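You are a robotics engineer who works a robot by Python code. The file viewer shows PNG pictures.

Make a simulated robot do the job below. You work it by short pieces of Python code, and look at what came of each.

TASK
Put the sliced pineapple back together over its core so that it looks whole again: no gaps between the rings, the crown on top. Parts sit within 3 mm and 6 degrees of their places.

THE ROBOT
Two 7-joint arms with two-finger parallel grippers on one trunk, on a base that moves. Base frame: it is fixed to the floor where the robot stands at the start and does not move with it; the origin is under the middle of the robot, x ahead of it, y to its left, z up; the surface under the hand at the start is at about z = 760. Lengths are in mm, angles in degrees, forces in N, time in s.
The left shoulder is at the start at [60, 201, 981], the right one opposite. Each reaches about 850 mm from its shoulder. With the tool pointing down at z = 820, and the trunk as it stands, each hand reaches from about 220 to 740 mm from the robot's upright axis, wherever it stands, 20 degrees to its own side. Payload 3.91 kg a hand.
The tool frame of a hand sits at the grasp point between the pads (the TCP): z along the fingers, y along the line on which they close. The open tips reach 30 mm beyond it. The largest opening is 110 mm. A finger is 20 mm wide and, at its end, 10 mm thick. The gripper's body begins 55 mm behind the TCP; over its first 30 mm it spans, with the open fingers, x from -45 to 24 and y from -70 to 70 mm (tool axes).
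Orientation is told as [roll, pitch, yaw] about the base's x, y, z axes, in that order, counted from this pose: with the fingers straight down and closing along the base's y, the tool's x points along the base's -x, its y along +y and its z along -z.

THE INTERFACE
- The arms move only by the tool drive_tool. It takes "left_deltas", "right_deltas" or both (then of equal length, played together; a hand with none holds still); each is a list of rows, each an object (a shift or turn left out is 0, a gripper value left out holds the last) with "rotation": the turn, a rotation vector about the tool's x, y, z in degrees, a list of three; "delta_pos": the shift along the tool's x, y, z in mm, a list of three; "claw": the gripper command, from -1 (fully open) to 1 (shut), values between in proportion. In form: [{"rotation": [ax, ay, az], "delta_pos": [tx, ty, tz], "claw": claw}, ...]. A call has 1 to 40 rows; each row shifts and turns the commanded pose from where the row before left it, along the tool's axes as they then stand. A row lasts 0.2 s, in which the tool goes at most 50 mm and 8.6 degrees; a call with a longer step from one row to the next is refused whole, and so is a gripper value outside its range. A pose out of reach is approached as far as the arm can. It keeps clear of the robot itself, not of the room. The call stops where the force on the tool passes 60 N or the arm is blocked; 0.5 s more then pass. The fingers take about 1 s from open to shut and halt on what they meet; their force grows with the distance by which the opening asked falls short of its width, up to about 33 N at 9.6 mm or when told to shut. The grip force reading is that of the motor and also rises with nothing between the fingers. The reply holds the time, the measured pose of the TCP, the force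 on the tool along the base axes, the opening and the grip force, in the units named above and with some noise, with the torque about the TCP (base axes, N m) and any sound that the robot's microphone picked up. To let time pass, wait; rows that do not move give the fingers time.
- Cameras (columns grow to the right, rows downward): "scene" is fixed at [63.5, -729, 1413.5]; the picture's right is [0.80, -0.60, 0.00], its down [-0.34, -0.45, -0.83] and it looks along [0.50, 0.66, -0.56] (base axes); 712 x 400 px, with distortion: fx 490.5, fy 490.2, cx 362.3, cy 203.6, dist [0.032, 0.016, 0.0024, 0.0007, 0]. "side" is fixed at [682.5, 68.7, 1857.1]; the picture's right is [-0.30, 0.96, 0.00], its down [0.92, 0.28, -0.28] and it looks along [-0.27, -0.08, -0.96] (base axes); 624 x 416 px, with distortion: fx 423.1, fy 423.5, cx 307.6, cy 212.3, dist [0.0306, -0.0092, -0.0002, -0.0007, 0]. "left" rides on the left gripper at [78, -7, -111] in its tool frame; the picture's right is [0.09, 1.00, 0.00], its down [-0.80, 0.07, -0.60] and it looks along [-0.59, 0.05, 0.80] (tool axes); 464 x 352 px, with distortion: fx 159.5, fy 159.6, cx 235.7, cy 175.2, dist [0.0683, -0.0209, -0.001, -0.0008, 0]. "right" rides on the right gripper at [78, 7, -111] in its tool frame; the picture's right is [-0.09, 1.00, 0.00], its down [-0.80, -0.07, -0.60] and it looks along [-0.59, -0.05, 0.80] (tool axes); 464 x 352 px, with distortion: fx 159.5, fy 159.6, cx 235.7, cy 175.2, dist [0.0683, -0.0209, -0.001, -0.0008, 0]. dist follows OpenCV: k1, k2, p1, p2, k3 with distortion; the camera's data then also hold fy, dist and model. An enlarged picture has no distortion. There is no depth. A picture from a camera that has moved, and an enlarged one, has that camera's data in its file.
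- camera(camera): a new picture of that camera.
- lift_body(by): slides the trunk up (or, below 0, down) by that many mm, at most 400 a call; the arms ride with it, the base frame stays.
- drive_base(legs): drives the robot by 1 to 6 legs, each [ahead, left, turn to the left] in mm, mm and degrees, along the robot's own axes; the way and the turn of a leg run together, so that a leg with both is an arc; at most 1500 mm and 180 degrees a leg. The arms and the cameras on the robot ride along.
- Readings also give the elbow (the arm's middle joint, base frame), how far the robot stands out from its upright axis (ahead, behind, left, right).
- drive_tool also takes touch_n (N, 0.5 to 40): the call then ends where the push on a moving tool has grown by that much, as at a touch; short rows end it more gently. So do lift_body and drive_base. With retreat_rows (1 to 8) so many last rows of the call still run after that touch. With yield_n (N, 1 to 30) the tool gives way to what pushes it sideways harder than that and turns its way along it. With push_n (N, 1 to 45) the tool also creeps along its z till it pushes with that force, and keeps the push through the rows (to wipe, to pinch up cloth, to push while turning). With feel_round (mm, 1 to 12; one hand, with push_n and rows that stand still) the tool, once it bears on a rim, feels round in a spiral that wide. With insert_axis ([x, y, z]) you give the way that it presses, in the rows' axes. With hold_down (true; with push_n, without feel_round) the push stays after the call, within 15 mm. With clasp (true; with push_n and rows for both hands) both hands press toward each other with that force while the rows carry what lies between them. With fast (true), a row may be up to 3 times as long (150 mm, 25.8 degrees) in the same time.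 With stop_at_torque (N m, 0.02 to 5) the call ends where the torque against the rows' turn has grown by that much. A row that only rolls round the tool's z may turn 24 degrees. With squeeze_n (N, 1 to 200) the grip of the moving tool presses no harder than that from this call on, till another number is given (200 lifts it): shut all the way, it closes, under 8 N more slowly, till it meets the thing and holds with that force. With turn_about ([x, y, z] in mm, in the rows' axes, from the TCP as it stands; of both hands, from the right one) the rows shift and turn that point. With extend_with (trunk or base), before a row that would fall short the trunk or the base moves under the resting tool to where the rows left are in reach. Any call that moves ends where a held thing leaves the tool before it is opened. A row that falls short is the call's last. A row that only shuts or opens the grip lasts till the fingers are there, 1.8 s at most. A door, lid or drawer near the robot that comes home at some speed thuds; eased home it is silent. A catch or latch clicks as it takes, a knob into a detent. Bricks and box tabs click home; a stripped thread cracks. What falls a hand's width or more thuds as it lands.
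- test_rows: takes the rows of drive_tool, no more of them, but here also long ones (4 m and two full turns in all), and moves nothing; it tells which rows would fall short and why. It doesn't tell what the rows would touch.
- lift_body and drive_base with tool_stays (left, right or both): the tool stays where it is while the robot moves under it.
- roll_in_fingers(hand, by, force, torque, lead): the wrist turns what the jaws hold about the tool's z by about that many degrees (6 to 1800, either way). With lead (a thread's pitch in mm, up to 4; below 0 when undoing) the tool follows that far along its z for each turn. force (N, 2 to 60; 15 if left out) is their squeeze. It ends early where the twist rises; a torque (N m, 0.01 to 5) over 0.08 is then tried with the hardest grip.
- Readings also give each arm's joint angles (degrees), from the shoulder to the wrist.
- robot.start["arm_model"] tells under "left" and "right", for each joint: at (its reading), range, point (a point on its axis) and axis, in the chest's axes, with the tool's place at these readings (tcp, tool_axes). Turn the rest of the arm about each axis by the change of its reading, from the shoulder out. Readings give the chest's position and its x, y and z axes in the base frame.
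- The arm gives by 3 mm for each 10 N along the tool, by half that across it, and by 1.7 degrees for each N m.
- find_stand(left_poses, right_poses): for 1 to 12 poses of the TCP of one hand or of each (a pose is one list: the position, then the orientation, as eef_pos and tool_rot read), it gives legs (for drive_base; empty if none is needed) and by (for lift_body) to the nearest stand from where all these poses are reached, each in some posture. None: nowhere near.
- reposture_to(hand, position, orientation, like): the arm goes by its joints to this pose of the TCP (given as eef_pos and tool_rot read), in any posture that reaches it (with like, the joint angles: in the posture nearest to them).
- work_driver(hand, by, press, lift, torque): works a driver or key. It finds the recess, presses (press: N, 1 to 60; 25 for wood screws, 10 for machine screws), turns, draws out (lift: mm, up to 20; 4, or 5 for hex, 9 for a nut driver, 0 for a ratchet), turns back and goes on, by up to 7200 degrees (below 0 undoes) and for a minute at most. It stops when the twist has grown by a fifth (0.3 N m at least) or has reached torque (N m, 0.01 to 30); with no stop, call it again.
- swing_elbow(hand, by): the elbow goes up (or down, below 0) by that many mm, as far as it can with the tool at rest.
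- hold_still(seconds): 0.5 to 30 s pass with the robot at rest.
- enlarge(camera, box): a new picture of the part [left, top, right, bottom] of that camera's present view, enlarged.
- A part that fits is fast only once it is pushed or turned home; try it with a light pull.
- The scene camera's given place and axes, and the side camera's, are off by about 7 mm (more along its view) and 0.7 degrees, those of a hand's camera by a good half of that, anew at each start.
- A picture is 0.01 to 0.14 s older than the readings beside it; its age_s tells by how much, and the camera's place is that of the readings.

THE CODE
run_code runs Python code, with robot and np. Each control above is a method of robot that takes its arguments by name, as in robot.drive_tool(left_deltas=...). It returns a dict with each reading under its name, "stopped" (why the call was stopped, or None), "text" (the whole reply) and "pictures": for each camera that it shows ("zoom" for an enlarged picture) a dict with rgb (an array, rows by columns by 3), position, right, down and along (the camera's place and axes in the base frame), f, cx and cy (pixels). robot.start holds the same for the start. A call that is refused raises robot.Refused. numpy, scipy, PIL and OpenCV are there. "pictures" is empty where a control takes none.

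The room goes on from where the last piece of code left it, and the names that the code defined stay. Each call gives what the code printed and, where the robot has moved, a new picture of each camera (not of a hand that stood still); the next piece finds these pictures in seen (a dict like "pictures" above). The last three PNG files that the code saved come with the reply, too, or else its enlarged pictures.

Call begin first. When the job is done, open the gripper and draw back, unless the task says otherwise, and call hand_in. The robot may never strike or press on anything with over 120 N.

Request:
begin()

```text
The code runs in /workdir/runs/start0.
time_s: 0.0
left_eef_pos: [510.6, 264.6, 1052.6]
left_tool_rot: [0.1, 0.0, 0.1]
left_wrist_force: [-0.4, -0.1, 0.1]
left_wrist_torque: [0.0, -0.02, 0.01]
left_gripper_width: 110.0
left_gripper_force: 0.0
left_joint angles: [-5.9, 24.5, -2.1, 70.1, -19.2, 87.1, 5.3]
left_elbow: [198.8, 291.5, 1274.7]
right_eef_pos: [366.0, -93.5, 1119.5]
right_tool_rot: [-0.1, 0.0, 0.0]
right_wrist_force: [0.1, -0.1, -0.5]
right_wrist_torque: [0.0, -0.01, 0.02]
right_gripper_width: 110.2
right_gripper_force: 0.0
right_joint angles: [-28.7, 11.3, 8.6, 87.0, -17.6, 94.1, 37.9]
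right_elbow: [118.1, -287.0, 1305.0]
trunk travel left (down, up): [-425.0, 165.0]
robot x, y, heading: [1.1, -1.4, -0.0]
stands out: [556.0, 287.0, 358.0, 361.0]
chest position: [2.2, -0.9, 981.6]
chest axes: [[1.0, 0.0, -0.0017], [0.0, 1.0, -0.0003], [0.0017, 0.0003, 1.0]]
at 0 s; pictures: scene, right, left, side
```

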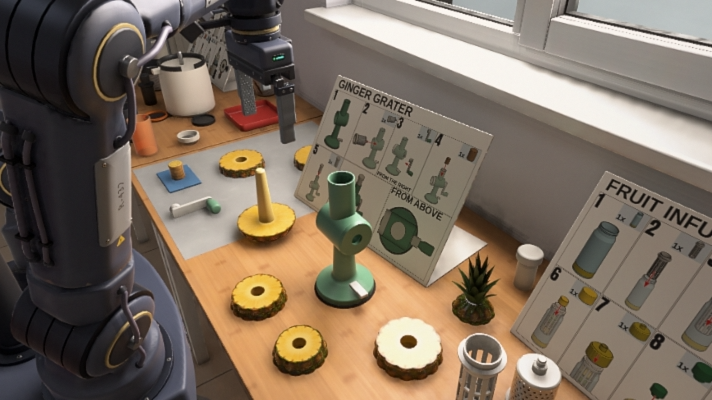

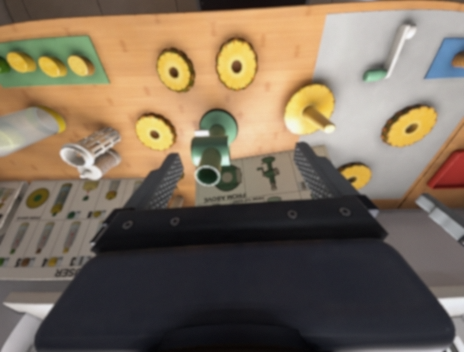

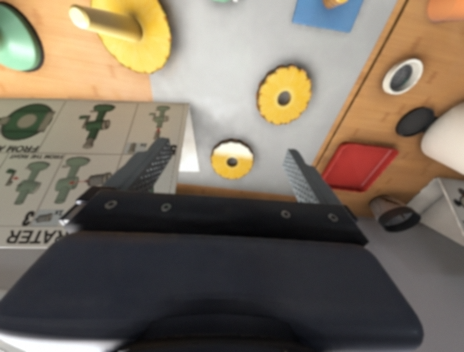

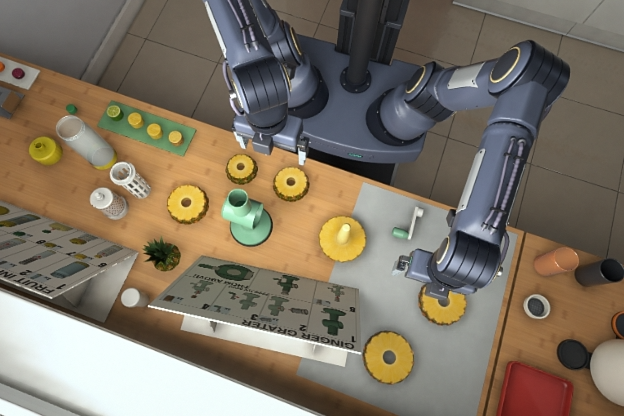

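```python
from PIL import Image
import json
print(robot.start.keys())
for k,v in robot.start['pictures'].items():
    print(k,{a:(b if a!='rgb' else b.shape) for a,b in v.items()})
print(robot.start['arm_model'])
def save(p,name,s=1):
    im=Image.fromarray(np.asarray(p['rgb']).astype(np.uint8))
    if s!=1: im=im.resize((int(im.width*s),int(im.height*s)),Image.LANCZOS)
    im.save(name)
r=robot.enlarge(camera='scene',box=[200,130,360,260])
z=r['pictures']['zoom']; print({a:(b if a!='rgb' else b.shape) for a,b in z.items()})
save(z,'a.png'); Z1=z
r=robot.enlarge(camera='scene',box=[210,250,350,390]); Z2=r['pictures']['zoom']; save(Z2,'b.png')
r=robot.enlarge(camera='scene',box=[360,245,510,395]); Z3=r['pictures']['zoom']; save(Z3,'c.png')
```

```text
dict_keys(['stopped', 'text', 'time_s', 'left_eef_pos', 'left_tool_rot', 'left_wrist_force', 'left_wrist_torque', 'left_gripper_width', 'left_gripper_force', 'left_joint angles', 'left_elbow', 'right_eef_pos', 'right_tool_rot', 'right_wrist_force', 'right_wrist_torque', 'right_gripper_width', 'right_gripper_force', 'right_joint angles', 'right_elbow', 'trunk travel left (down, up)', 'robot x, y, heading', 'stands out', 'chest position', 'chest axes', 'pictures', 'arm_model'])
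scene {'position': array([  63.5, -729. , 1413.5]), 'right': array([ 0.7972, -0.6037,  0.    ]), 'down': array([-0.3388, -0.4474, -0.8277]), 'along': array([ 0.4997,  0.6598, -0.5612]), 'f': 490.5, 'cx': 362.3, 'cy': 203.6, 'fy': 490.2, 'dist': array([0.032 , 0.016 , 0.0024, 0.0007, 0.    ]), 'model': 'radial', 'age_s': 0.102, 'rgb': (400, 712, 3)}
right {'position': array([ 287.8,  -87.3, 1230.6]), 'right': array([ 0.0886,  0.9961, -0.0012]), 'down': array([ 0.8029, -0.0706,  0.592 ]), 'along': array([ 0.5895, -0.0535, -0.8059]), 'f': 159.5, 'cx': 235.7, 'cy': 175.2, 'fy': 159.6, 'dist': array([ 0.0683, -0.0209, -0.001 , -0.0008,  0.    ]), 'model': 'radial', 'age_s': 0.033, 'rgb': (352, 464, 3)}
left {'position': array([ 433.7,  257.1, 1164.4]), 'right': array([-8.750e-02,  9.961e-01,  4.000e-04]), 'down': array([0.8016, 0.0702, 0.5938]), 'along': array([ 0.5915,  0.0523, -0.8046]), 'f': 159.5, 'cx': 235.7, 'cy': 175.2, 'fy': 159.6, 'dist': array([ 0.0683, -0.0209, -0.001 , -0.0008,  0.    ]), 'model': 'radial', 'age_s': 0.044, 'rgb': (352, 464, 3)}
side {'position': array([ 682.5,   68.7, 1857.1]), 'right': array([-0.2957,  0.9553,  0.    ]), 'down': array([ 0.9159,  0.2835, -0.2841]), 'along': array([-0.2714, -0.084 , -0.9588]), 'f': 423.1, 'cx': 307.6, 'cy': 212.3, 'fy': 423.5, 'dist': array([ 0.0306, -0.0092, -0.0002, -0.0007,  0.    ]), 'model': 'radial', 'age_s': 0.078, 'rgb': (416, 624, 3)}
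{'left': {'at': [-5.9, 24.46, -2.06, 70.08, -19.18, 87.07, 5.27], 'range': [[-129.0, 129.0], [-84.0, 118.0], [-147.0, 147.0], [2.0, 152.0], [-164.0, 164.0], [-115.0, 115.0], [-172.0, 172.0]], 'point': [[58.6, 146.0, -150.8], [58.4, 201.1, 0.4], [100.0, 228.7, 88.6], [197.1, 293.0, 294.6], [296.4, 283.9, 289.7], [507.4, 264.4, 279.4], [507.6, 264.4, 209.4]], 'axis': [[-0.0016, 0.3426, 0.9395], [0.1034, 0.9345, -0.3406], [-0.4104, -0.2719, -0.8705], [0.0708, 0.9421, -0.3277], [-0.9946, 0.0918, 0.0488], [0.0919, 0.9958, 0.0005], [-0.0024, -0.0003, 1.0]], 'slides': [False, False, False, False, False, False, False], 'tcp': [507.9, 264.4, 74.4], 'tool_axes': [[-1.0, 0.0001, -0.0024], [0.0001, 1.0, 0.0003], [0.0024, 0.0003, -1.0]]}, 'right': {'at': [-28.73, 11.28, 8.57, 87.03, -17.56, 94.11, 37.95], 'range': [[-129.0, 129.0], [-84.0, 118.0], [-147.0, 147.0], [2.0, 152.0], [-164.0, 164.0], [-115.0, 115.0], [-172.0, 172.0]], 'point': [[58.6, -146.5, -150.9], [58.4, -201.7, 0.3], [75.6, -226.9, 97.0], [115.8, -285.6, 322.6], [194.3, -224.4, 330.0], [361.2, -94.2, 345.6], [361.3, -94.2, 275.6]], 'axis': [[0.0016, 0.3432, -0.9393], [-0.4813, 0.8236, 0.3001], [0.1699, -0.2482, 0.9537], [-0.604, 0.7384, 0.2998], [0.7864, 0.6133, 0.0737], [-0.6149, 0.7886, -0.0011], [0.0023, 0.0003, -1.0]], 'slides': [False, False, False, False, False, False, False], 'tcp': [361.6, -94.2, 140.6], 'tool_axes': [[-1.0, 0.0001, -0.0023], [0.0001, 1.0, 0.0003], [0.0023, 0.0003, -1.0]]}}
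{'position': array([  63.5, -729. , 1413.5]), 'right': array([ 0.7972, -0.6037,  0.    ]), 'down': array([-0.3388, -0.4474, -0.8277]), 'along': array([ 0.4997,  0.6598, -0.5612]), 'f': 1500.5, 'cx': 607.0, 'cy': 225.2, 'age_s': 0.102, 'rgb': (398, 712, 3)}
at 0 s; pictures: a.png, b.png, c.png
```

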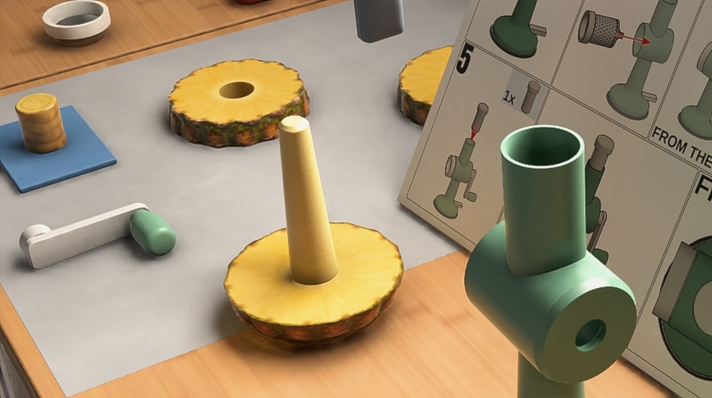

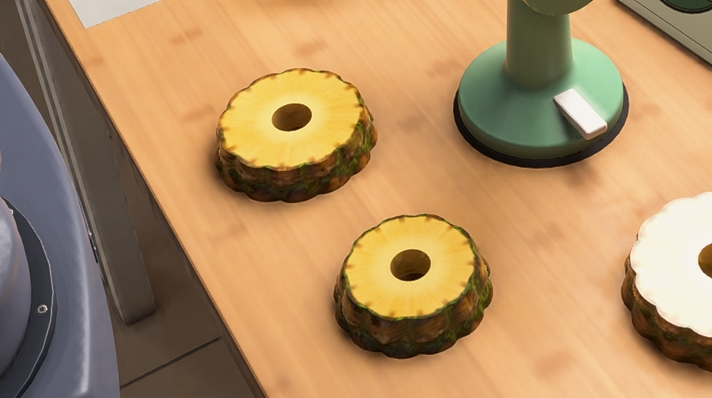

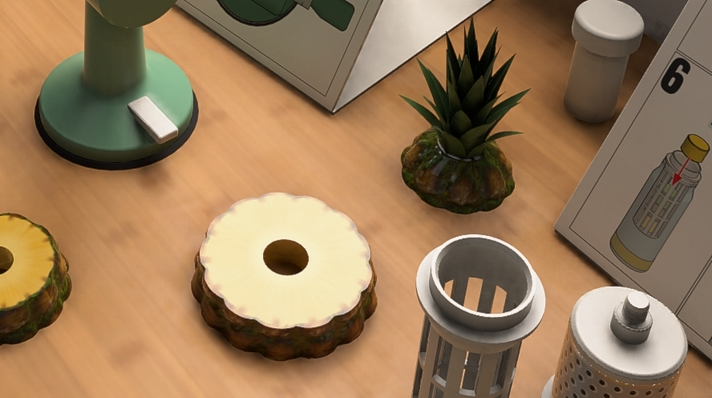

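```python
r=robot.enlarge(camera='side',box=[210,140,330,220]); S1=r['pictures']['zoom']; save(S1,'a.png')
r=robot.enlarge(camera='side',box=[120,175,260,285]); S2=r['pictures']['zoom']; save(S2,'b.png')
r=robot.enlarge(camera='side',box=[300,200,480,390]); S3=r['pictures']['zoom']; save(S3,'c.png')
for z in (S1,S2,S3): print({a:(b if a!='rgb' else b.shape) for a,b in z.items()})
```

```text
{'position': array([ 682.5,   68.7, 1857.1]), 'right': array([-0.2957,  0.9553,  0.    ]), 'down': array([ 0.9159,  0.2835, -0.2841]), 'along': array([-0.2714, -0.084 , -0.9588]), 'f': 2192.7, 'cx': 506.4, 'cy': 373.7, 'age_s': 0.078, 'rgb': (414, 624, 3)}
{'position': array([ 682.5,   68.7, 1857.1]), 'right': array([-0.2957,  0.9553,  0.    ]), 'down': array([ 0.9159,  0.2835, -0.2841]), 'along': array([-0.2714, -0.084 , -0.9588]), 'f': 1594.9, 'cx': 752.8, 'cy': 140.3, 'age_s': 0.078, 'rgb': (414, 624, 3)}
{'position': array([ 682.5,   68.7, 1857.1]), 'right': array([-0.2957,  0.9553,  0.    ]), 'down': array([ 0.9159,  0.2835, -0.2841]), 'along': array([-0.2714, -0.084 , -0.9588]), 'f': 926.5, 'cx': 132.1, 'cy': 26.8, 'age_s': 0.078, 'rgb': (414, 624, 3)}
at 0 s; pictures: a.png, b.png, c.png
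```

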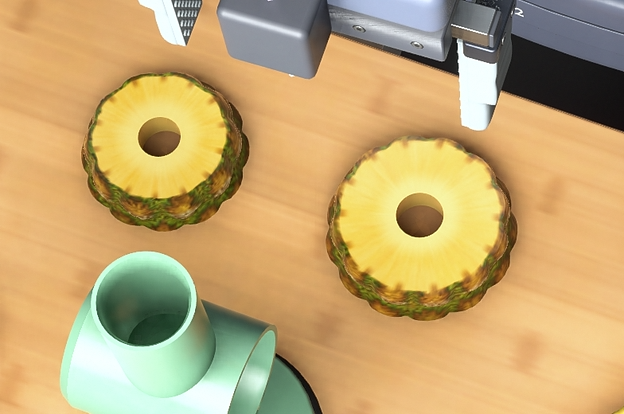

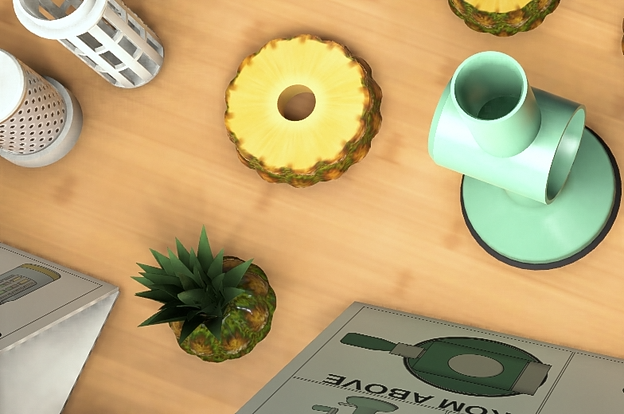

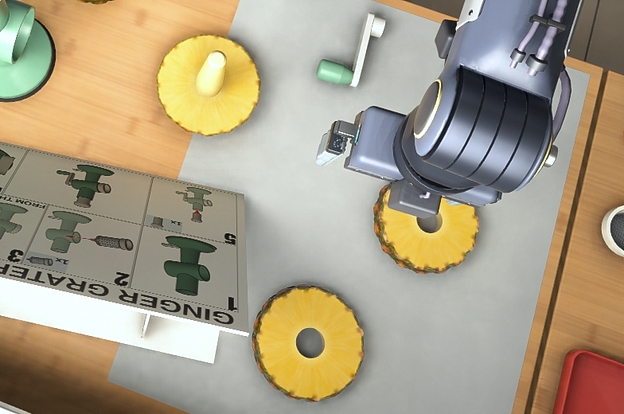

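```python
import cv2
from scipy.spatial.transform import Rotation as Rot
from scipy.optimize import least_squares
def Kof(p):
    return np.array([[p['f'],0,p['cx']],[0,p.get('fy',p['f']),p['cy']],[0,0,1.]]), np.array(p.get('dist',np.zeros(5)),float)
def Rof(p): return np.array([p['right'],p['down'],p['along']],float)
def ray(p,u,v):
    K,d=Kof(p); x=cv2.undistortPoints(np.array([[[u,v]]],float),K,d)[0,0]
    w=Rof(p).T@np.array([x[0],x[1],1.]); return np.array(p['position'],float),w/np.linalg.norm(w)
def onz(p,u,v,z):
    o,w=ray(p,u,v); return o+w*(z-o[2])/w[2]
def proj(p,P):
    P=np.atleast_2d(P).astype(float); K,d=Kof(p); c=(P-np.array(p['position']))@Rof(p).T
    return cv2.projectPoints(c,np.zeros(3),np.zeros(3),K,d)[0][:,0]
def tri(obs):
    A=np.zeros((3,3));b=np.zeros(3);rs=[]
    for p,u,v in obs:
        o,w=ray(p,u,v);M=np.eye(3)-np.outer(w,w);A+=M;b+=M@o;rs.append((o,M))
    X=np.linalg.solve(A,b); return X,[round(float(np.linalg.norm(M@(X-o))),1) for o,M in rs]
np.set_printoptions(precision=1,suppress=True)
print('A',tri([(Z2,410,264),(S1,159,136)]))
print('B',tri([(Z2,291,117),(S1,420,215)]))
print('C',tri([(Z3,286,256),(S2,296,103)]))
print('D',tri([(Z1,236,90),(S3,429,219)]))
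print('tip',tri([(Z1,294,123),(S3,217,58)]))
print('basetop',tri([(Z1,314,272),(S3,208,85)]))
print('E',onz(S3,310,342,785))
for n,p,pts,z in [('A',S1,[(90,136),(228,136),(138,136),(181,136)],790),('B',S1,[(337,215),(506,215),(396,215),(444,215),(326,240),(518,240)],790),('C',S2,[(226,103),(367,103),(277,103),(316,103)],790),('E',S3,[(254,342),(365,342),(296,342),(325,342)],785),('D',S3,[(379,219),(480,219),(416,219),(443,219)],785),('base',S3,[(157,85),(260,85)],785)]:
    q=[onz(p,*a,z) for a in pts]; print(n,[round(float(np.linalg.norm(q[i]-q[i+1])),1) for i in range(0,len(q),2)])
```

```text
A (array([ 305.2, -240.5,  777.6]), [0.7, 0.7])
B (array([306.2, -94. , 778.4]), [1.6, 1.6])
C (array([ 447.5, -344.9,  778. ]), [1.2, 1.2])
D (array([495.1, 365.8, 785.1]), [2.1, 2.1])
tip (array([419.5,  82.3, 910.8]), [1.6, 1.6])
basetop (array([420.1,  83. , 788.2]), [2.0, 2.0])
E [665.7 267.7 785. ]
A [72.4, 22.6]
B [87.7, 24.9, 99.2]
C [99.1, 27.4]
E [121.7, 31.8]
D [114.8, 30.7]
base [122.0]
at 0 s; pictures: none, as the robot has not moved
```

```python
R0=np.diag([-1.,1,-1])
def Rt(rpy): return Rot.from_euler('xyz',rpy,degrees=True).as_matrix()@R0
def rpy(R): return Rot.from_matrix(R@R0).as_euler('xyz',degrees=True)
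last=dict(robot.start)
def upd(r):
    global last
    last={**last,**{k:v for k,v in r.items()}}
    return r
def pose(h): return np.array(last[h+'_eef_pos'],float),Rt(last[h+'_tool_rot'])
def show(r=None,hs=('left','right')):
    r=r or last
    print('t',r.get('time_s'),'stopped',r.get('stopped'))
    for h in hs:
        print(' ',h,r.get(h+'_eef_pos'),r.get(h+'_tool_rot'),'F',r.get(h+'_wrist_force'),'T',r.get(h+'_wrist_torque'),'w',r.get(h+'_gripper_width'),'g',r.get(h+'_gripper_force'))
def mkrows(p0,Ra,p1,Rb,n=None,step=30,astep=6,claw=None):
    p1=np.array(p1,float); rv=Rot.from_matrix(Ra.T@Rb).as_rotvec(degrees=True)
    if n is None: n=max(1,int(np.ceil(np.linalg.norm(p1-p0)/step)),int(np.ceil(np.linalg.norm(rv)/astep)))
    rows=[];R=Ra.copy();dR=Rot.from_rotvec(rv/n,degrees=True).as_matrix()
    for i in range(n):
        row={'delta_pos':[float(x) for x in R.T@((p1-p0)/n)],'rotation':[float(x) for x in rv/n]}
        if claw is not None: row['claw']=float(claw)
        rows.append(row);R=R@dR
    return rows
def goto(h,p,rot=None,step=30,astep=6,claw=None,test=False,**kw):
    p0,Ra=pose(h); Rb=Ra if rot is None else (Rt(rot) if np.ndim(rot)==1 else rot)
    rows=mkrows(p0,Ra,p,Rb,step=step,astep=astep,claw=claw)
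    if test: 
        r=robot.test_rows(**{h+'_deltas':rows}); print(r['text']); return r
    for i in range(0,len(rows),40):
        r=upd(robot.drive_tool(**{h+'_deltas':rows[i:i+40]},**kw))
        if r['stopped']: break
    return r
def zoom(cam,box,name=None,s=1):
    z=robot.enlarge(camera=cam,box=[float(b) for b in box])['pictures']['zoom']
    if name: save(z,name,s)
    return z
def zoomat(cam,P,half,name=None,s=1,p=None):
    p=p or robot.camera(camera=cam)['pictures'][cam]
    u,v=proj(p,P)[0]; H,W=p['rgb'].shape[:2]; hw=half*W/H
    return zoom(cam,[max(0,u-hw),max(0,v-half),min(W,u+hw),min(H,v+half)],name,s)
zE=zoomat('side',[665.7,267.7,785],34,'a.png',1.5)
zD=zoomat('scene',[495,366,775],30,'b.png',1.5)
zB=zoomat('scene',[420,83,830],45,'c.png',1.5)
```

```text
at 0 s; pictures: a.png, b.png, c.png
```

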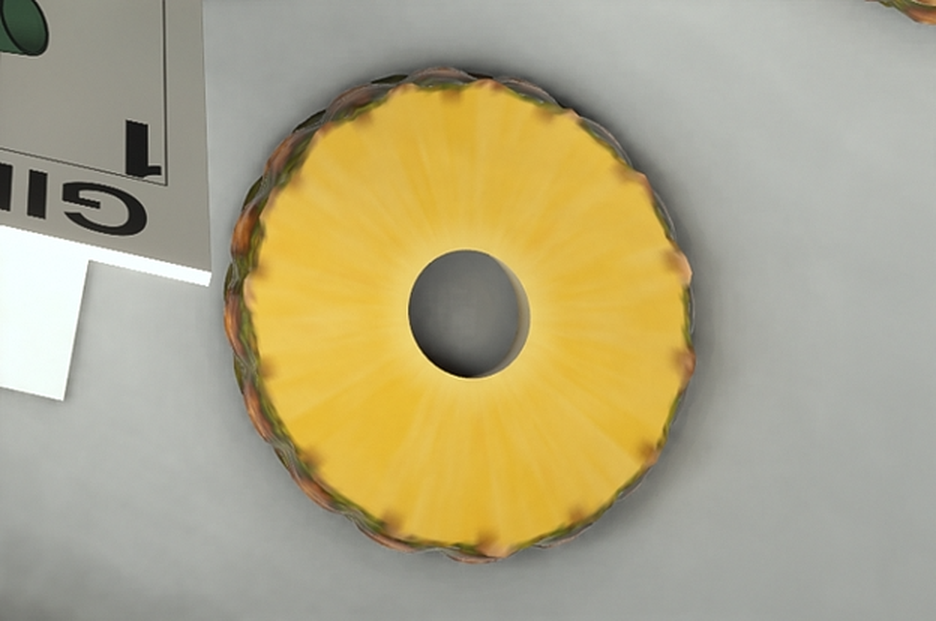

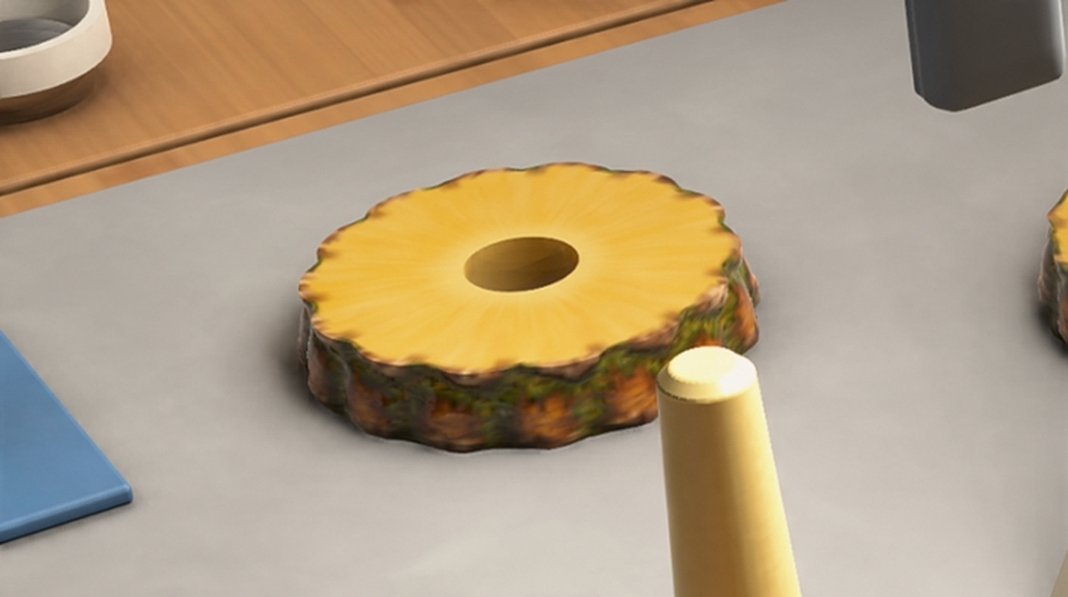

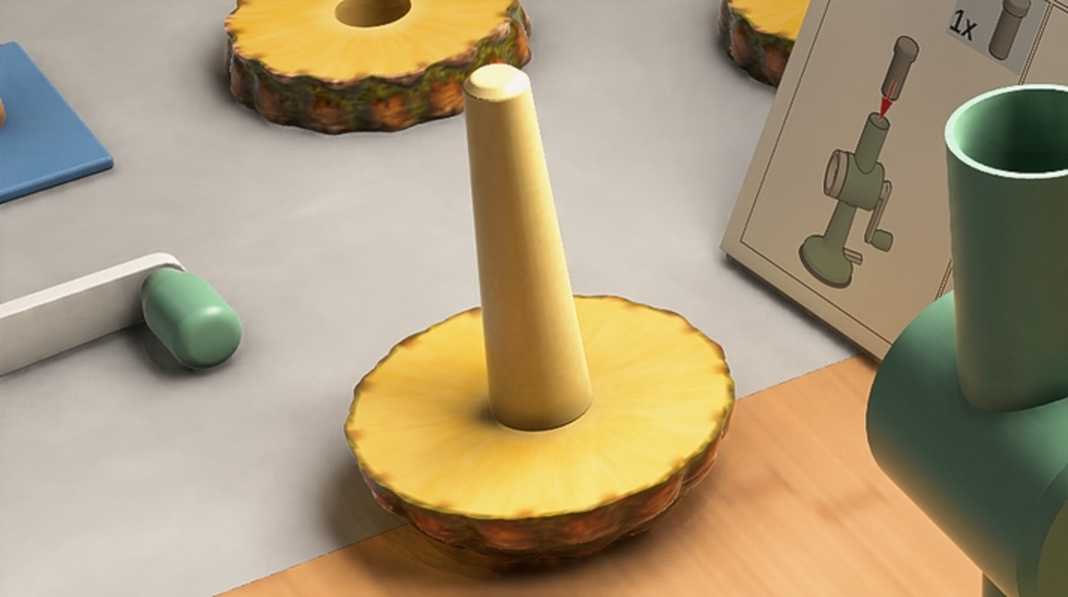

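```python
sc=robot.start['pictures']['scene']; sd=robot.start['pictures']['side']
print('board topL',tri([(sc,339,75),(sd,362,352)]))
print('board topR',tri([(sc,493,135),(sd,149,307)]))
print('board botL',tri([(sc,296,196),(sd,360,289)]))
print('board botR',tri([(sc,428,287),(sd,200,256)]))
print('grater top',tri([(sc,342,178),(sd,238,198)]))
print('infuser top',tri([(sc,482,351),(sd,122,173)]))
print('crank knob',tri([(sc,213,205),(sd,400,233)]))
print('board2 botL',tri([(sc,512,332),(sd,139,253)]))
print('crown',tri([(Z3,457,165),(S2,218,309)]))
print('table edge',onz(sd,365,178,755),onz(sd,200,122,755))
r=goto('left',[545,385,900],[0,0,0]); show(r)
```

```text
board topL (array([ 677.2,  171.5, 1029.4]), [1.4, 1.4])
board topR (array([ 719. , -240. , 1026.6]), [3.0, 3.0])
board botL (array([531.4, 159.3, 764.5]), [3.3, 3.3])
board botR (array([ 570.7, -261.4,  763.1]), [1.7, 1.7])
grater top (array([ 453. , -158.7,  996.6]), [0.5, 0.5])
infuser top (array([ 447.6, -480.3,  886.9]), [1.8, 1.8])
crank knob (array([356.3, 223.7, 774.5]), [2.3, 2.3])
board2 botL (array([ 611.5, -421.1,  757.1]), [5.0, 5.0])
crown (array([ 600.3, -346.9,  762.5]), [1.7, 1.7])
table edge [228.3  95.3 755. ] [ 202.8 -405.   755. ]
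t 2.5 stopped None
  left [547.4, 383.7, 901.2] [0.1, 0.0, 0.1] F [-0.5, 0.2, 0.1] T [0.0, 0.0, 0.03] w 110.0 g 0.0
  right [366.3, -93.4, 1119.5] [-0.1, 0.0, 0.0] F [0.3, 0.1, -0.3] T [0.01, -0.01, -0.01] w 110.2 g 0.1
at 2 s; pictures: scene, left, side
```

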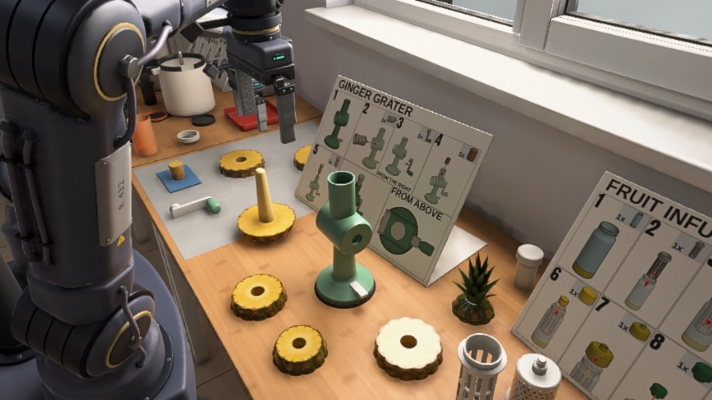

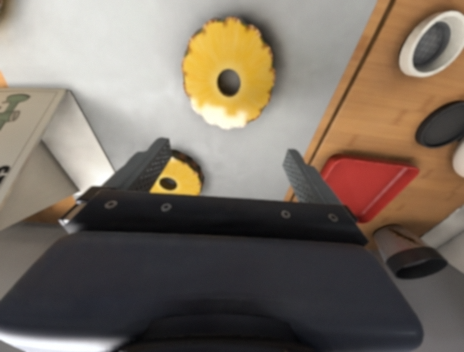

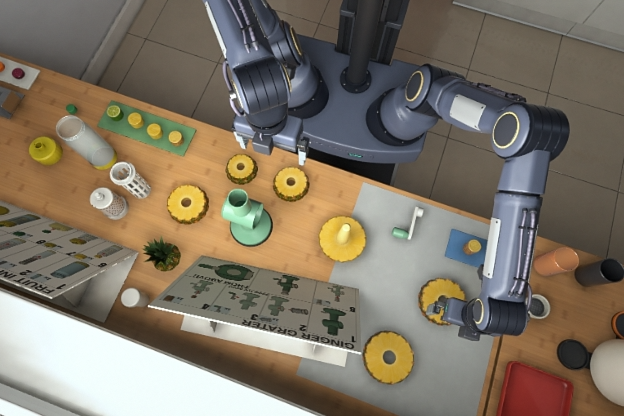

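```python
def rect(p,C,half=75,res=0.25):
    n=int(2*half/res); g=(np.arange(n)+0.5)*res-half
    # image: up = +x, left = +y
    X=C[0]-g[:,None]+0*g[None,:]; Y=C[1]-g[None,:]+0*g[:,None]
    uv=proj(p,np.stack([X.ravel(),Y.ravel(),np.full(n*n,C[2])],1)).reshape(n,n,2).astype(np.float32)
    return cv2.remap(np.asarray(p['rgb']).astype(np.uint8),uv[...,0],uv[...,1],cv2.INTER_CUBIC)
def grid(im,half=75,res=0.25,radii=()):
    im=im.copy(); n=im.shape[0]; c=n//2
    cv2.line(im,(c-8,c),(c+8,c),(0,0,255),1);cv2.line(im,(c,c-8),(c,c+8),(0,0,255),1)
    for r_ in radii: cv2.circle(im,(c,c),int(round(r_/res)),(0,0,255),1,cv2.LINE_AA)
    return im
def zoomobj(cam,C,rad=75,zs=(0,),name=None,s=1):
    p=robot.camera(camera=cam)['pictures'][cam]; H,W=p['rgb'].shape[:2]
    a=np.linspace(0,2*np.pi,24)
    P=np.concatenate([np.stack([C[0]+rad*np.cos(a),C[1]+rad*np.sin(a),0*a+C[2]+dz],1) for dz in zs])
    uv=proj(p,P); lo=np.maximum(uv.min(0),0); hi=np.minimum(uv.max(0),[W,H])
    return zoom(cam,[lo[0],lo[1],hi[0],hi[1]],name,s)
D1=zoomobj('left',[495,366,785],72,name='a.png',s=2)
r=goto('left',[440,385,900],[0,0,0]); show(r,['left'])
D2=zoomobj('left',[495,366,785],72,name='b.png',s=2)
D3=zoomobj('side',[495,366,785],72)
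Image.fromarray(np.hstack([grid(rect(z,[495,366,785]),radii=(15,57)) for z in (D1,D2,D3)])).save('c.png')
```

```text
t 3.8 stopped None
  left [437.7, 384.8, 899.1] [0.1, -0.1, 0.1] F [-0.4, -0.3, 0.4] T [0.01, -0.03, -0.02] w 110.0 g 0.1
at 4 s; pictures: scene, left, side, a.png, b.png, c.png
```

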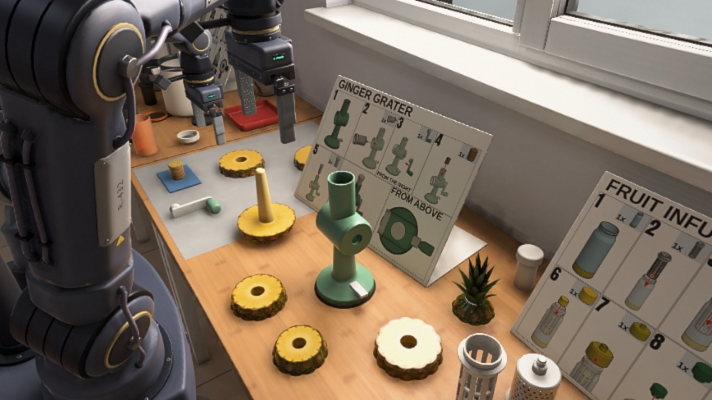

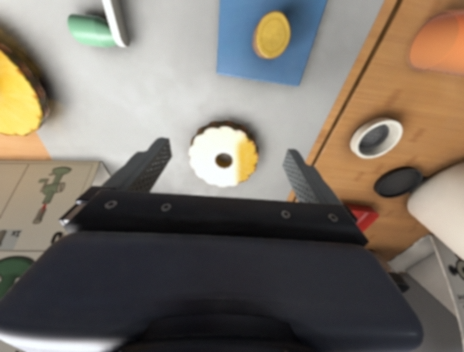

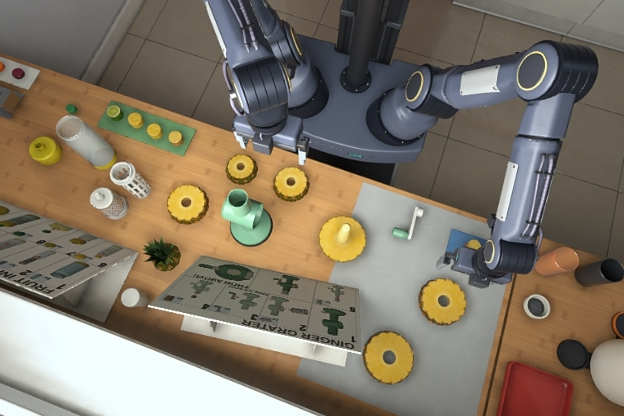

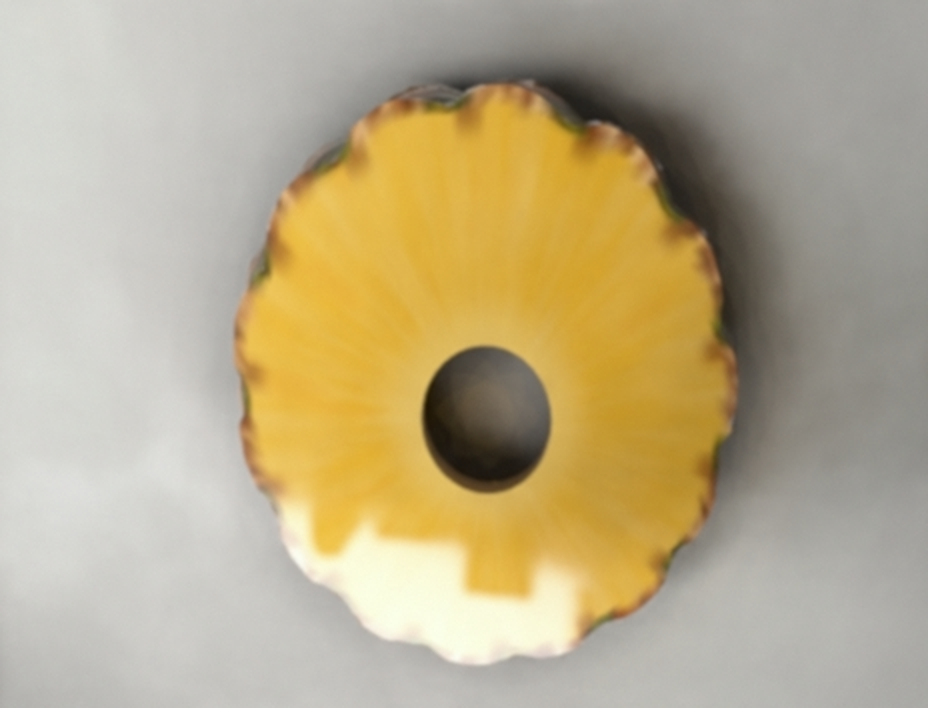

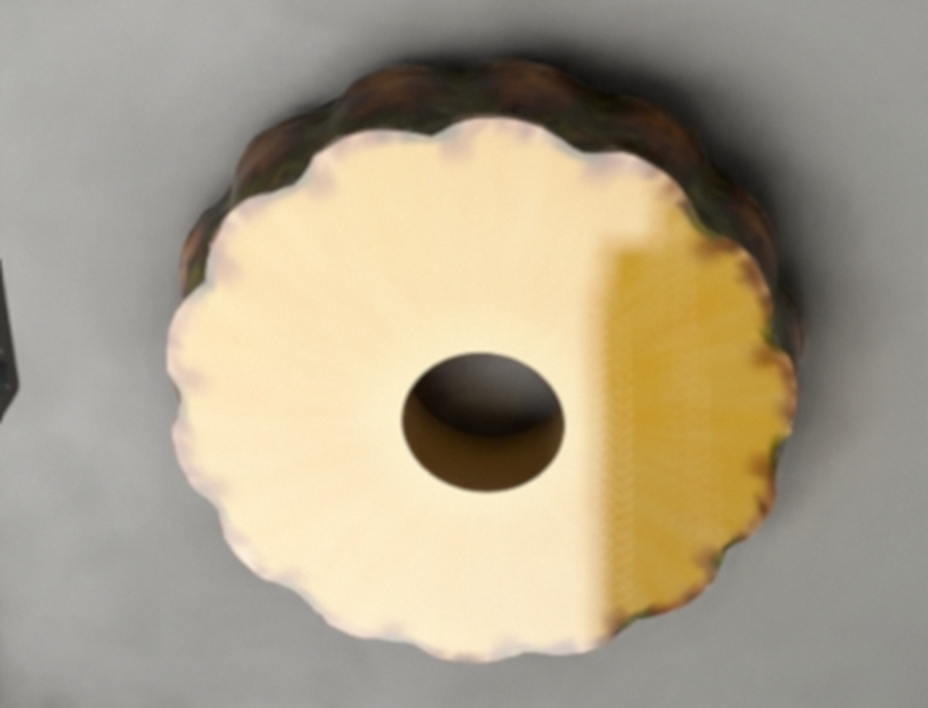

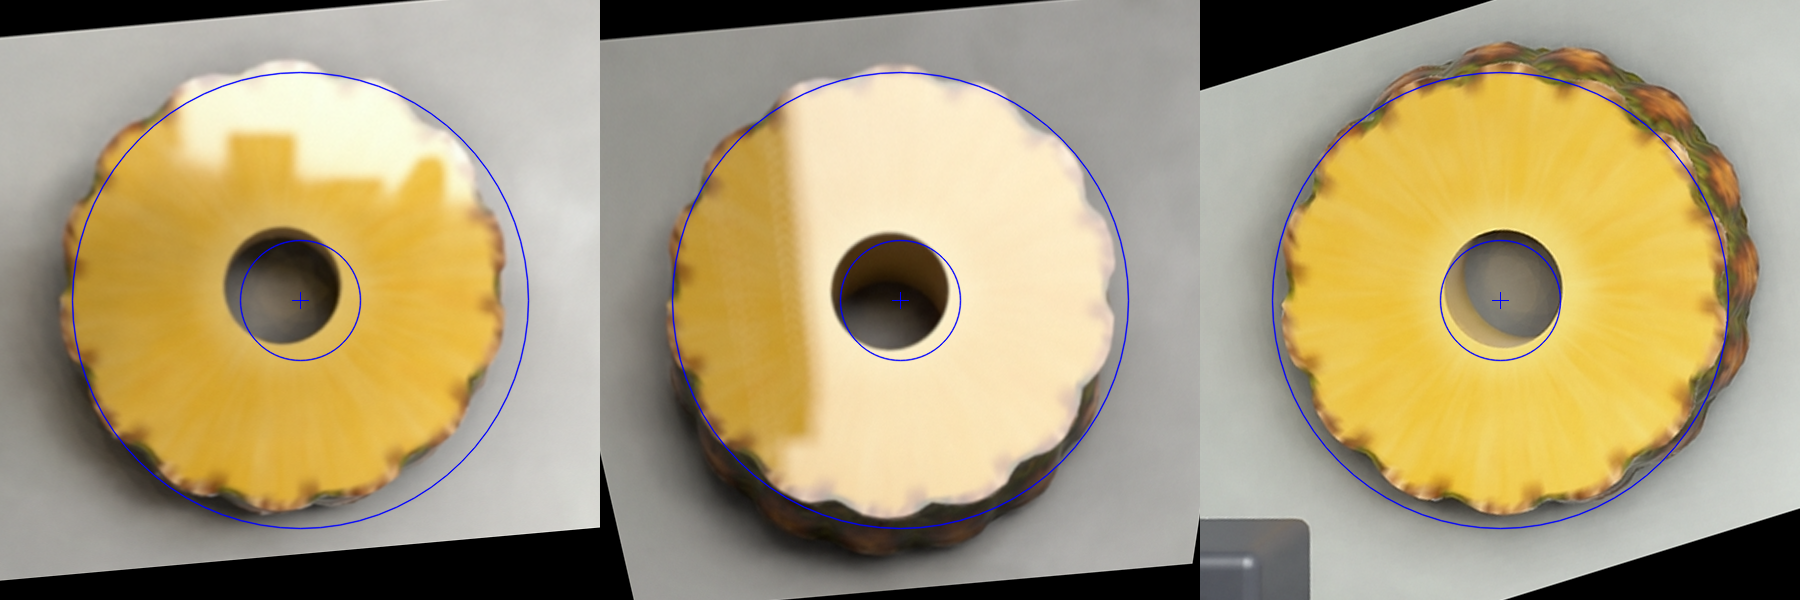

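```python
ZT=785
cen={'base':[420,83,788],'E':[665.7,267.7,ZT],'D':[497.5,365,ZT],'C':onz(S2,296,103,ZT),'B':onz(S1,420,215,ZT),'A':onz(S1,159,136,ZT)}
SZ={k:zoomobj('side',c,78) for k,c in cen.items()}
ims=[grid(rect(SZ[k],cen[k],70,0.25)) for k in cen]
Image.fromarray(np.vstack([np.hstack(ims[:3]),np.hstack(ims[3:])])).save('a.png')
print(cen, [SZ[k]['f'] for k in SZ])
```

```text
{'base': [420, 83, 788], 'E': [665.7, 267.7, 785], 'D': [497.5, 365, 785], 'C': array([ 448.2, -341.4,  785. ]), 'B': array([309.9, -93.7, 785. ]), 'A': array([ 308.4, -238.7,  785. ])} [2986.4, 2551.2, 2743.0, 3143.4, 3242.8, 3312.6]
at 4 s; pictures: a.png
```

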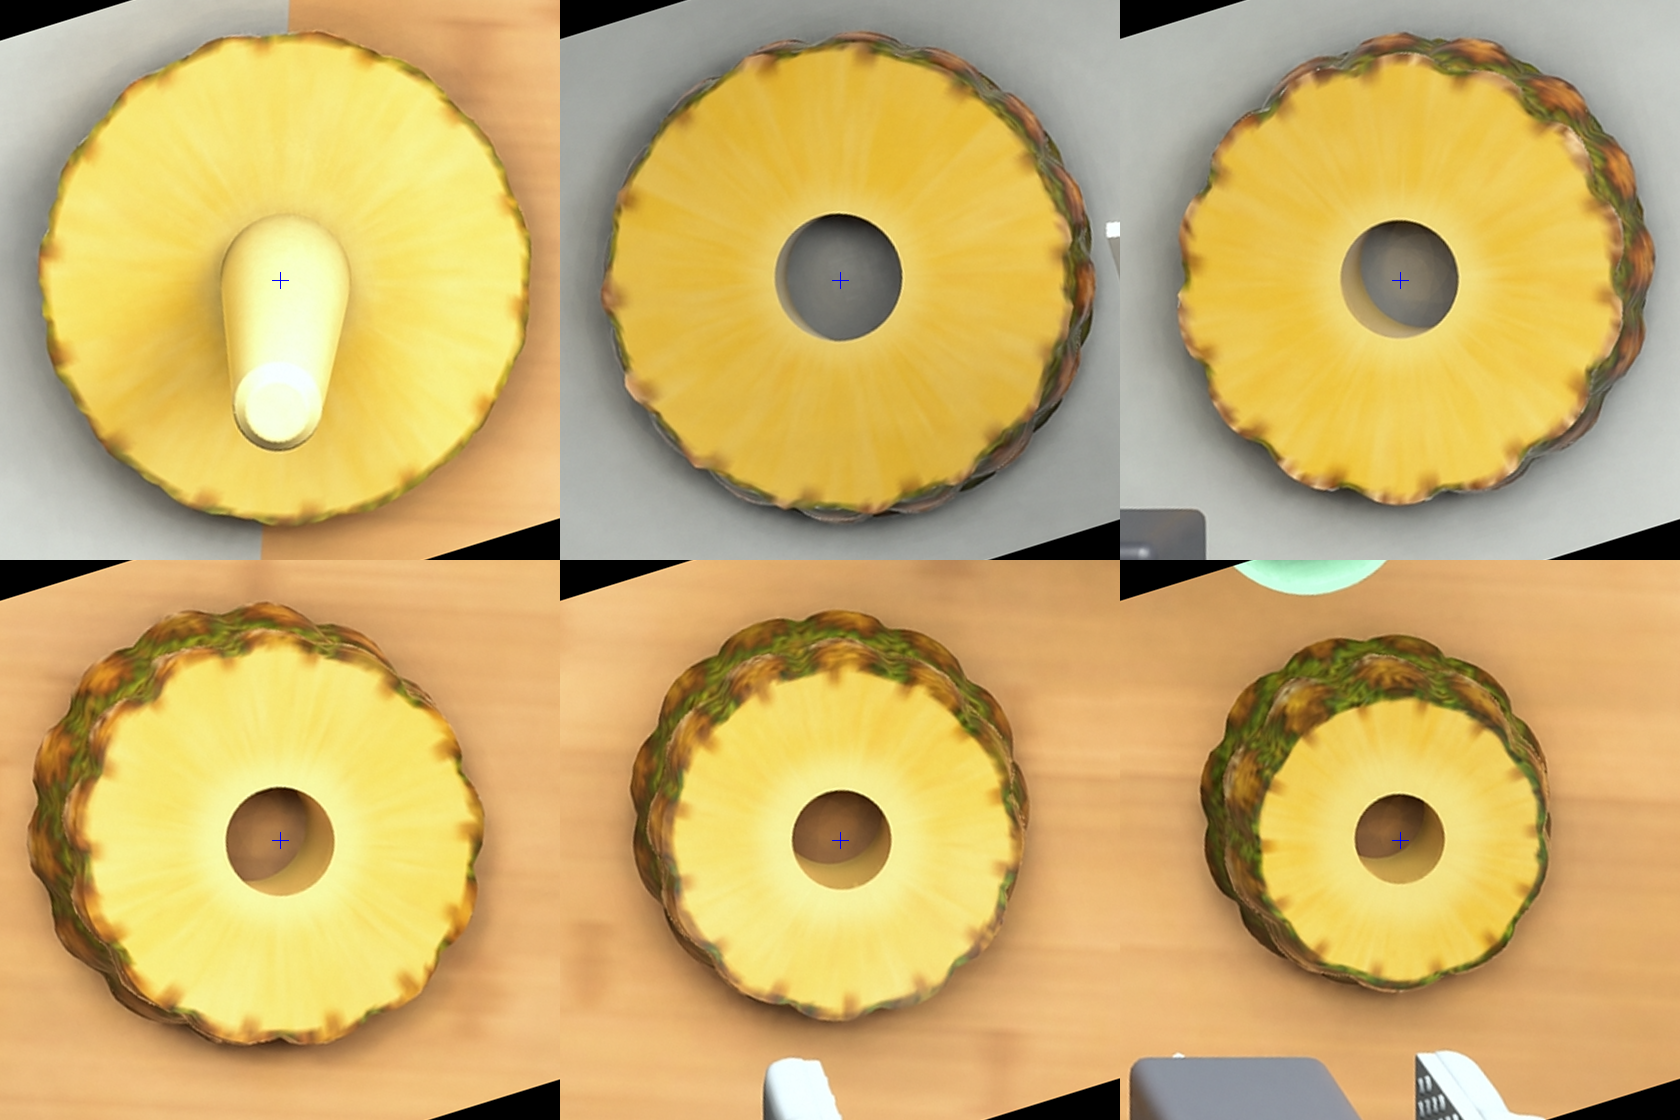

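```python
from scipy.ndimage import gaussian_filter1d, gaussian_filter
def polar(p,C,r0,r1,nr=80,na=1440):
    a=np.arange(na)*2*np.pi/na; rr=np.linspace(r0,r1,nr)
    X=C[0]+rr[:,None]*np.cos(a); Y=C[1]+rr[:,None]*np.sin(a)
    uv=proj(p,np.stack([X.ravel(),Y.ravel(),np.full(X.size,C[2])],1)).reshape(nr,na,2).astype(np.float32)
    return cv2.remap(np.asarray(p['rgb']).astype(np.float32),uv[...,0],uv[...,1],cv2.INTER_CUBIC)
cen['base']=np.array([421,81.5,788.]); cen['E']=np.array([666.4,268,785.]); cen['D']=np.array([497.7,365.1,785])
cen['C']=cen['C']+[-0.3,0,0]; cen['B']=cen['B']+[0,-0.4,0]; cen['A']=cen['A']+[0.4,0,0]
Rtop={'base':60,'E':57,'D':54,'C':48,'B':42.5,'A':35}
rows=[];sig={}
for k in cen:
    P=polar(SZ[k],cen[k],0.42*Rtop[k],1.1*Rtop[k],110)
    rows.append(np.clip(P,0,255).astype(np.uint8))
    g=P[...,2]; hp=gaussian_filter1d(g,1.5,axis=1,mode='wrap')-gaussian_filter1d(g,25,axis=1,mode='wrap')
    rows.append(np.repeat(np.clip(128+hp*14,0,255).astype(np.uint8)[...,None],3,2))
    sig[k]=np.clip(hp[10:70],-10,10)
Image.fromarray(np.vstack(rows)).save('a.png')
def xc(a,b):
    a=a-a.mean(1,keepdims=True);b=b-b.mean(1,keepdims=True)
    c=np.fft.irfft(np.fft.rfft(a,axis=1)*np.conj(np.fft.rfft(b,axis=1)),axis=1).sum(0)/np.sqrt((a*a).sum()*(b*b).sum())
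    return c
for k in cen:
  for ref in ('E','D'):
    c=xc(sig[k],sig[ref]); i=c.argmax(); c2=c.copy(); c2[(np.arange(-20,21)+i)%1440]=-1
    print(k,ref,i/4,round(c[i],2),'2nd',c2.argmax()/4,round(c2.max(),2))
```

```text
base E 180.0 0.17 2nd 79.25 0.12
base D 154.5 0.25 2nd 280.0 0.2
E E 0.0 1.0 2nd 125.25 0.54
E D 210.0 0.25 2nd 99.0 0.23
D E 150.0 0.25 2nd 261.0 0.23
D D 0.0 1.0 2nd 125.25 0.45
C E 268.5 0.23 2nd 143.75 0.21
C D 155.5 0.2 2nd 106.25 0.18
B E 123.25 0.21 2nd 358.25 0.21
B D 285.5 0.23 2nd 222.5 0.22
A E 191.75 0.22 2nd 66.25 0.22
A D 229.25 0.28 2nd 103.75 0.27
at 4 s; pictures: a.png
```

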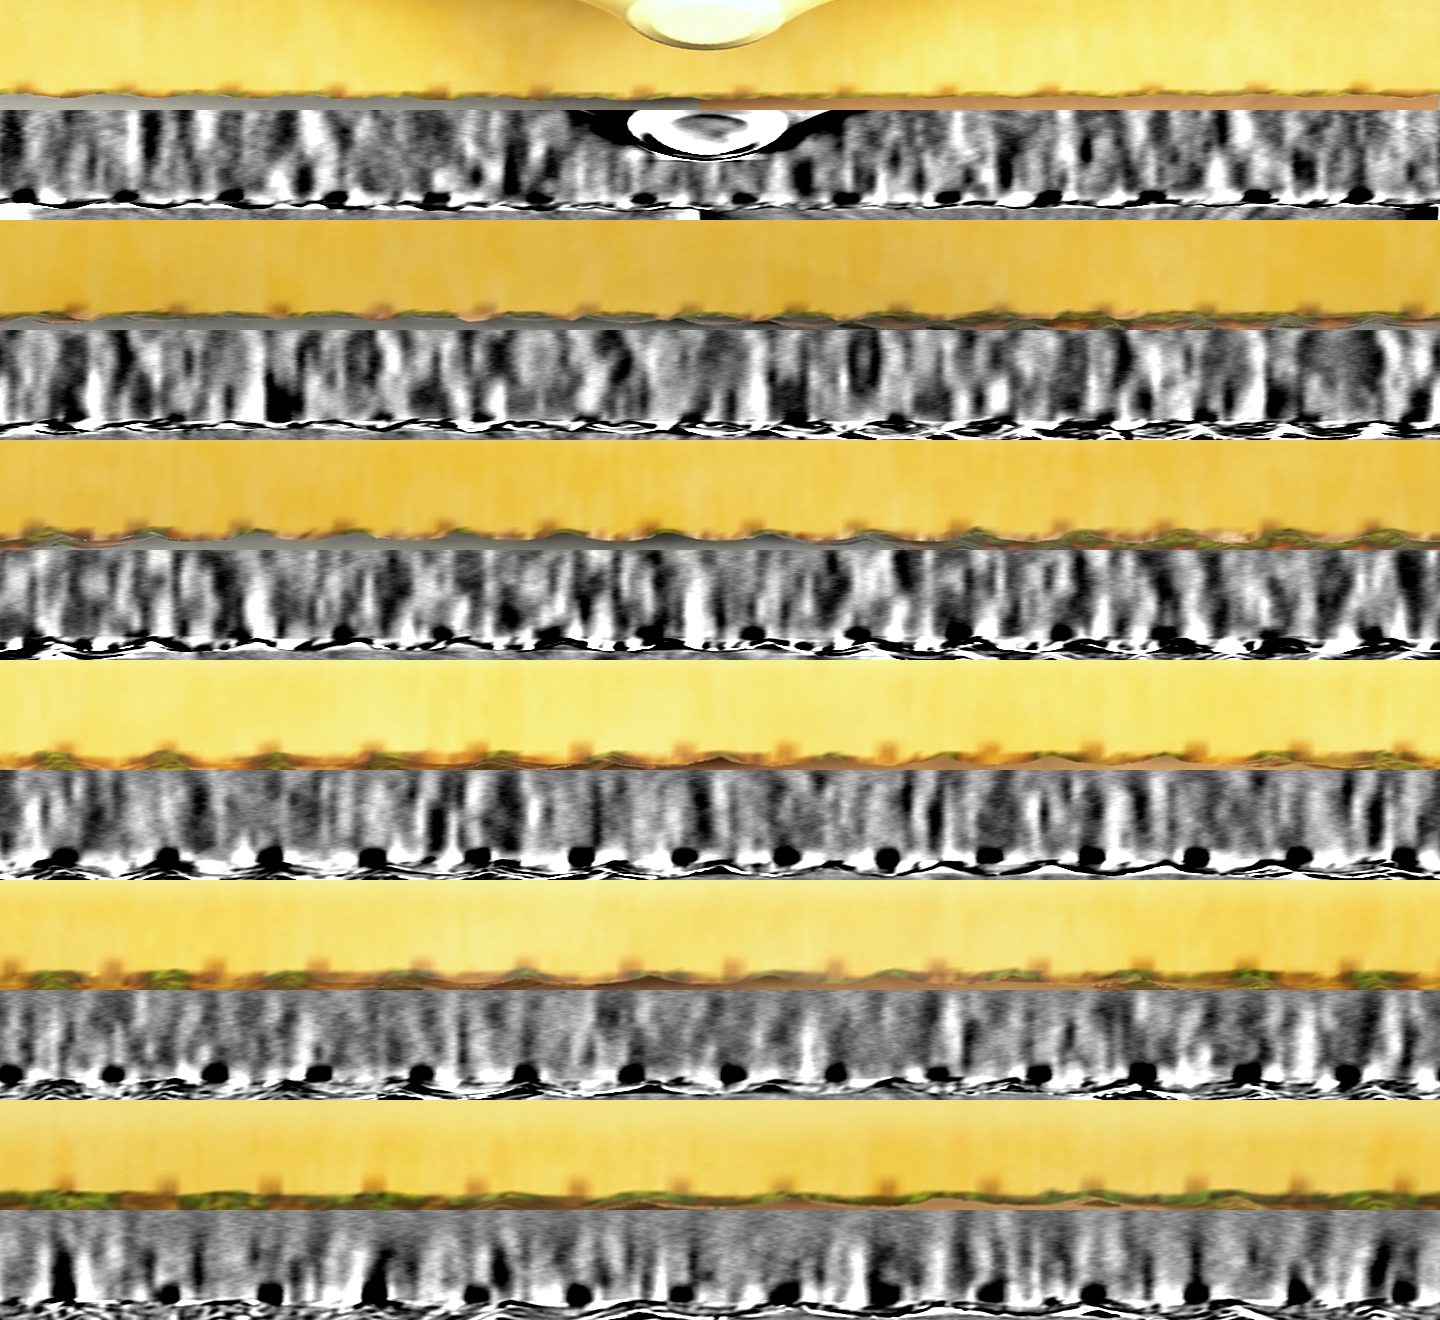

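```python
def edgepts(p,C,r,w=3.5,na=72,sign=1,minstep=12):
    P=polar(p,C,r-w,r+w,int(2*w/0.1)+1,na*4)
    g=P[...,0]*0.5+P[...,1]*0.5
    g=gaussian_filter1d(g,1.5,axis=1,mode='wrap')[:,::4]
    d=sign*gaussian_filter1d(g,2.5,axis=0,order=1)
    i=d.argmax(0); s=d.max(0)*10
    rr=r-w+i*0.1; a=np.arange(na)*2*np.pi/na
    ok=(s>minstep)&(i>1)&(i<g.shape[0]-2)
    return np.stack([C[0]+rr*np.cos(a),C[1]+rr*np.sin(a),0*a+C[2]],1)[ok]
def fitc(Q,c0,r0):
    f=lambda x:np.hypot(Q[:,0]-x[0],Q[:,1]-x[1])-x[2]
    s=least_squares(f,[c0[0],c0[1],r0],loss='cauchy',f_scale=0.2); return s.x,f(s.x)
def hole(p,C,r,w=7,sign=1):
    C=np.array(C,float)
    for ww in (w,3,1.5):
        Q=edgepts(p,C,r,ww,sign=sign); x,res=fitc(Q,C,r); C[:2]=x[:2]; r=x[2]
    ok=np.abs(res)<0.4
    return C,r,Q[ok]
def toolpose(h):
    r=upd(robot.hold_still(seconds=0.5)); return pose(h)
OBS={'left':[],'right':[]}
def observe(h,name,C,r,rad=40):
    z=zoomobj(h,C,rad); c,rr,Q=hole(z,C,r)
    print(name,'c',np.round(c,1),'r %.2f'%rr,'n',len(Q),'pose',last[h+'_eef_pos'],last[h+'_tool_rot'])
    OBS[h].append((name,z,proj(z,Q),c,rr)); return z,c,rr
Dc=np.array([497.5,368,785.]); ims=[]
for yaw,back,zz in [(0,20,870),(45,0,870),(90,0,870),(90,-50,900),(0,-50,900),(-45,0,870),(-90,0,870),(-90,-50,900),(0,0,950)]:
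    d=np.array([np.cos(np.radians(yaw)),np.sin(np.radians(yaw)),0])
    p=Dc+d*(-back); p[2]=zz
    r=goto('left',p,[0,0,yaw],astep=8)
    if r['stopped']: show(r); break
    toolpose('left')
    z,c,rr=observe('left','D',Dc,14.7); ims.append(grid(rect(z,c,25,0.125),25,0.125,(rr,)))
Image.fromarray(np.vstack([np.hstack(ims[i:i+3]) for i in (0,3,6)])).save('a.png')
```

```text
D c [498.4 369.  785. ] r 14.81 n 72 pose [478.2, 368.7, 870.9] [0.1, 0.0, 0.1]
D c [502.5 370.9 785. ] r 14.72 n 72 pose [496.2, 368.2, 871.7] [0.0, 0.5, 44.7]
D c [508.5 374.2 785. ] r 14.66 n 72 pose [497.1, 367.5, 870.1] [-0.1, 0.2, 89.9]
D c [507.5 374.4 785. ] r 14.67 n 66 pose [497.5, 418.9, 898.4] [-0.1, 0.2, 89.8]
D c [498.  369.2 785. ] r 14.69 n 69 pose [548.5, 368.5, 899.3] [0.3, -0.1, 0.1]
D c [493.9 373.7 785. ] r 14.73 n 72 pose [497.2, 366.7, 868.5] [0.1, 0.1, -44.9]
D c [492.5 379.6 785. ] r 14.75 n 72 pose [498.0, 369.9, 871.5] [-0.1, 0.0, -89.9]
D c [493.7 378.7 785. ] r 14.71 n 72 pose [497.2, 321.0, 899.6] [-0.1, 0.0, -89.9]
D c [499.  370.5 785. ] r 14.79 n 72 pose [496.9, 364.8, 950.5] [0.0, -0.3, 0.0]
at 22 s; pictures: scene, left, side, a.png
```

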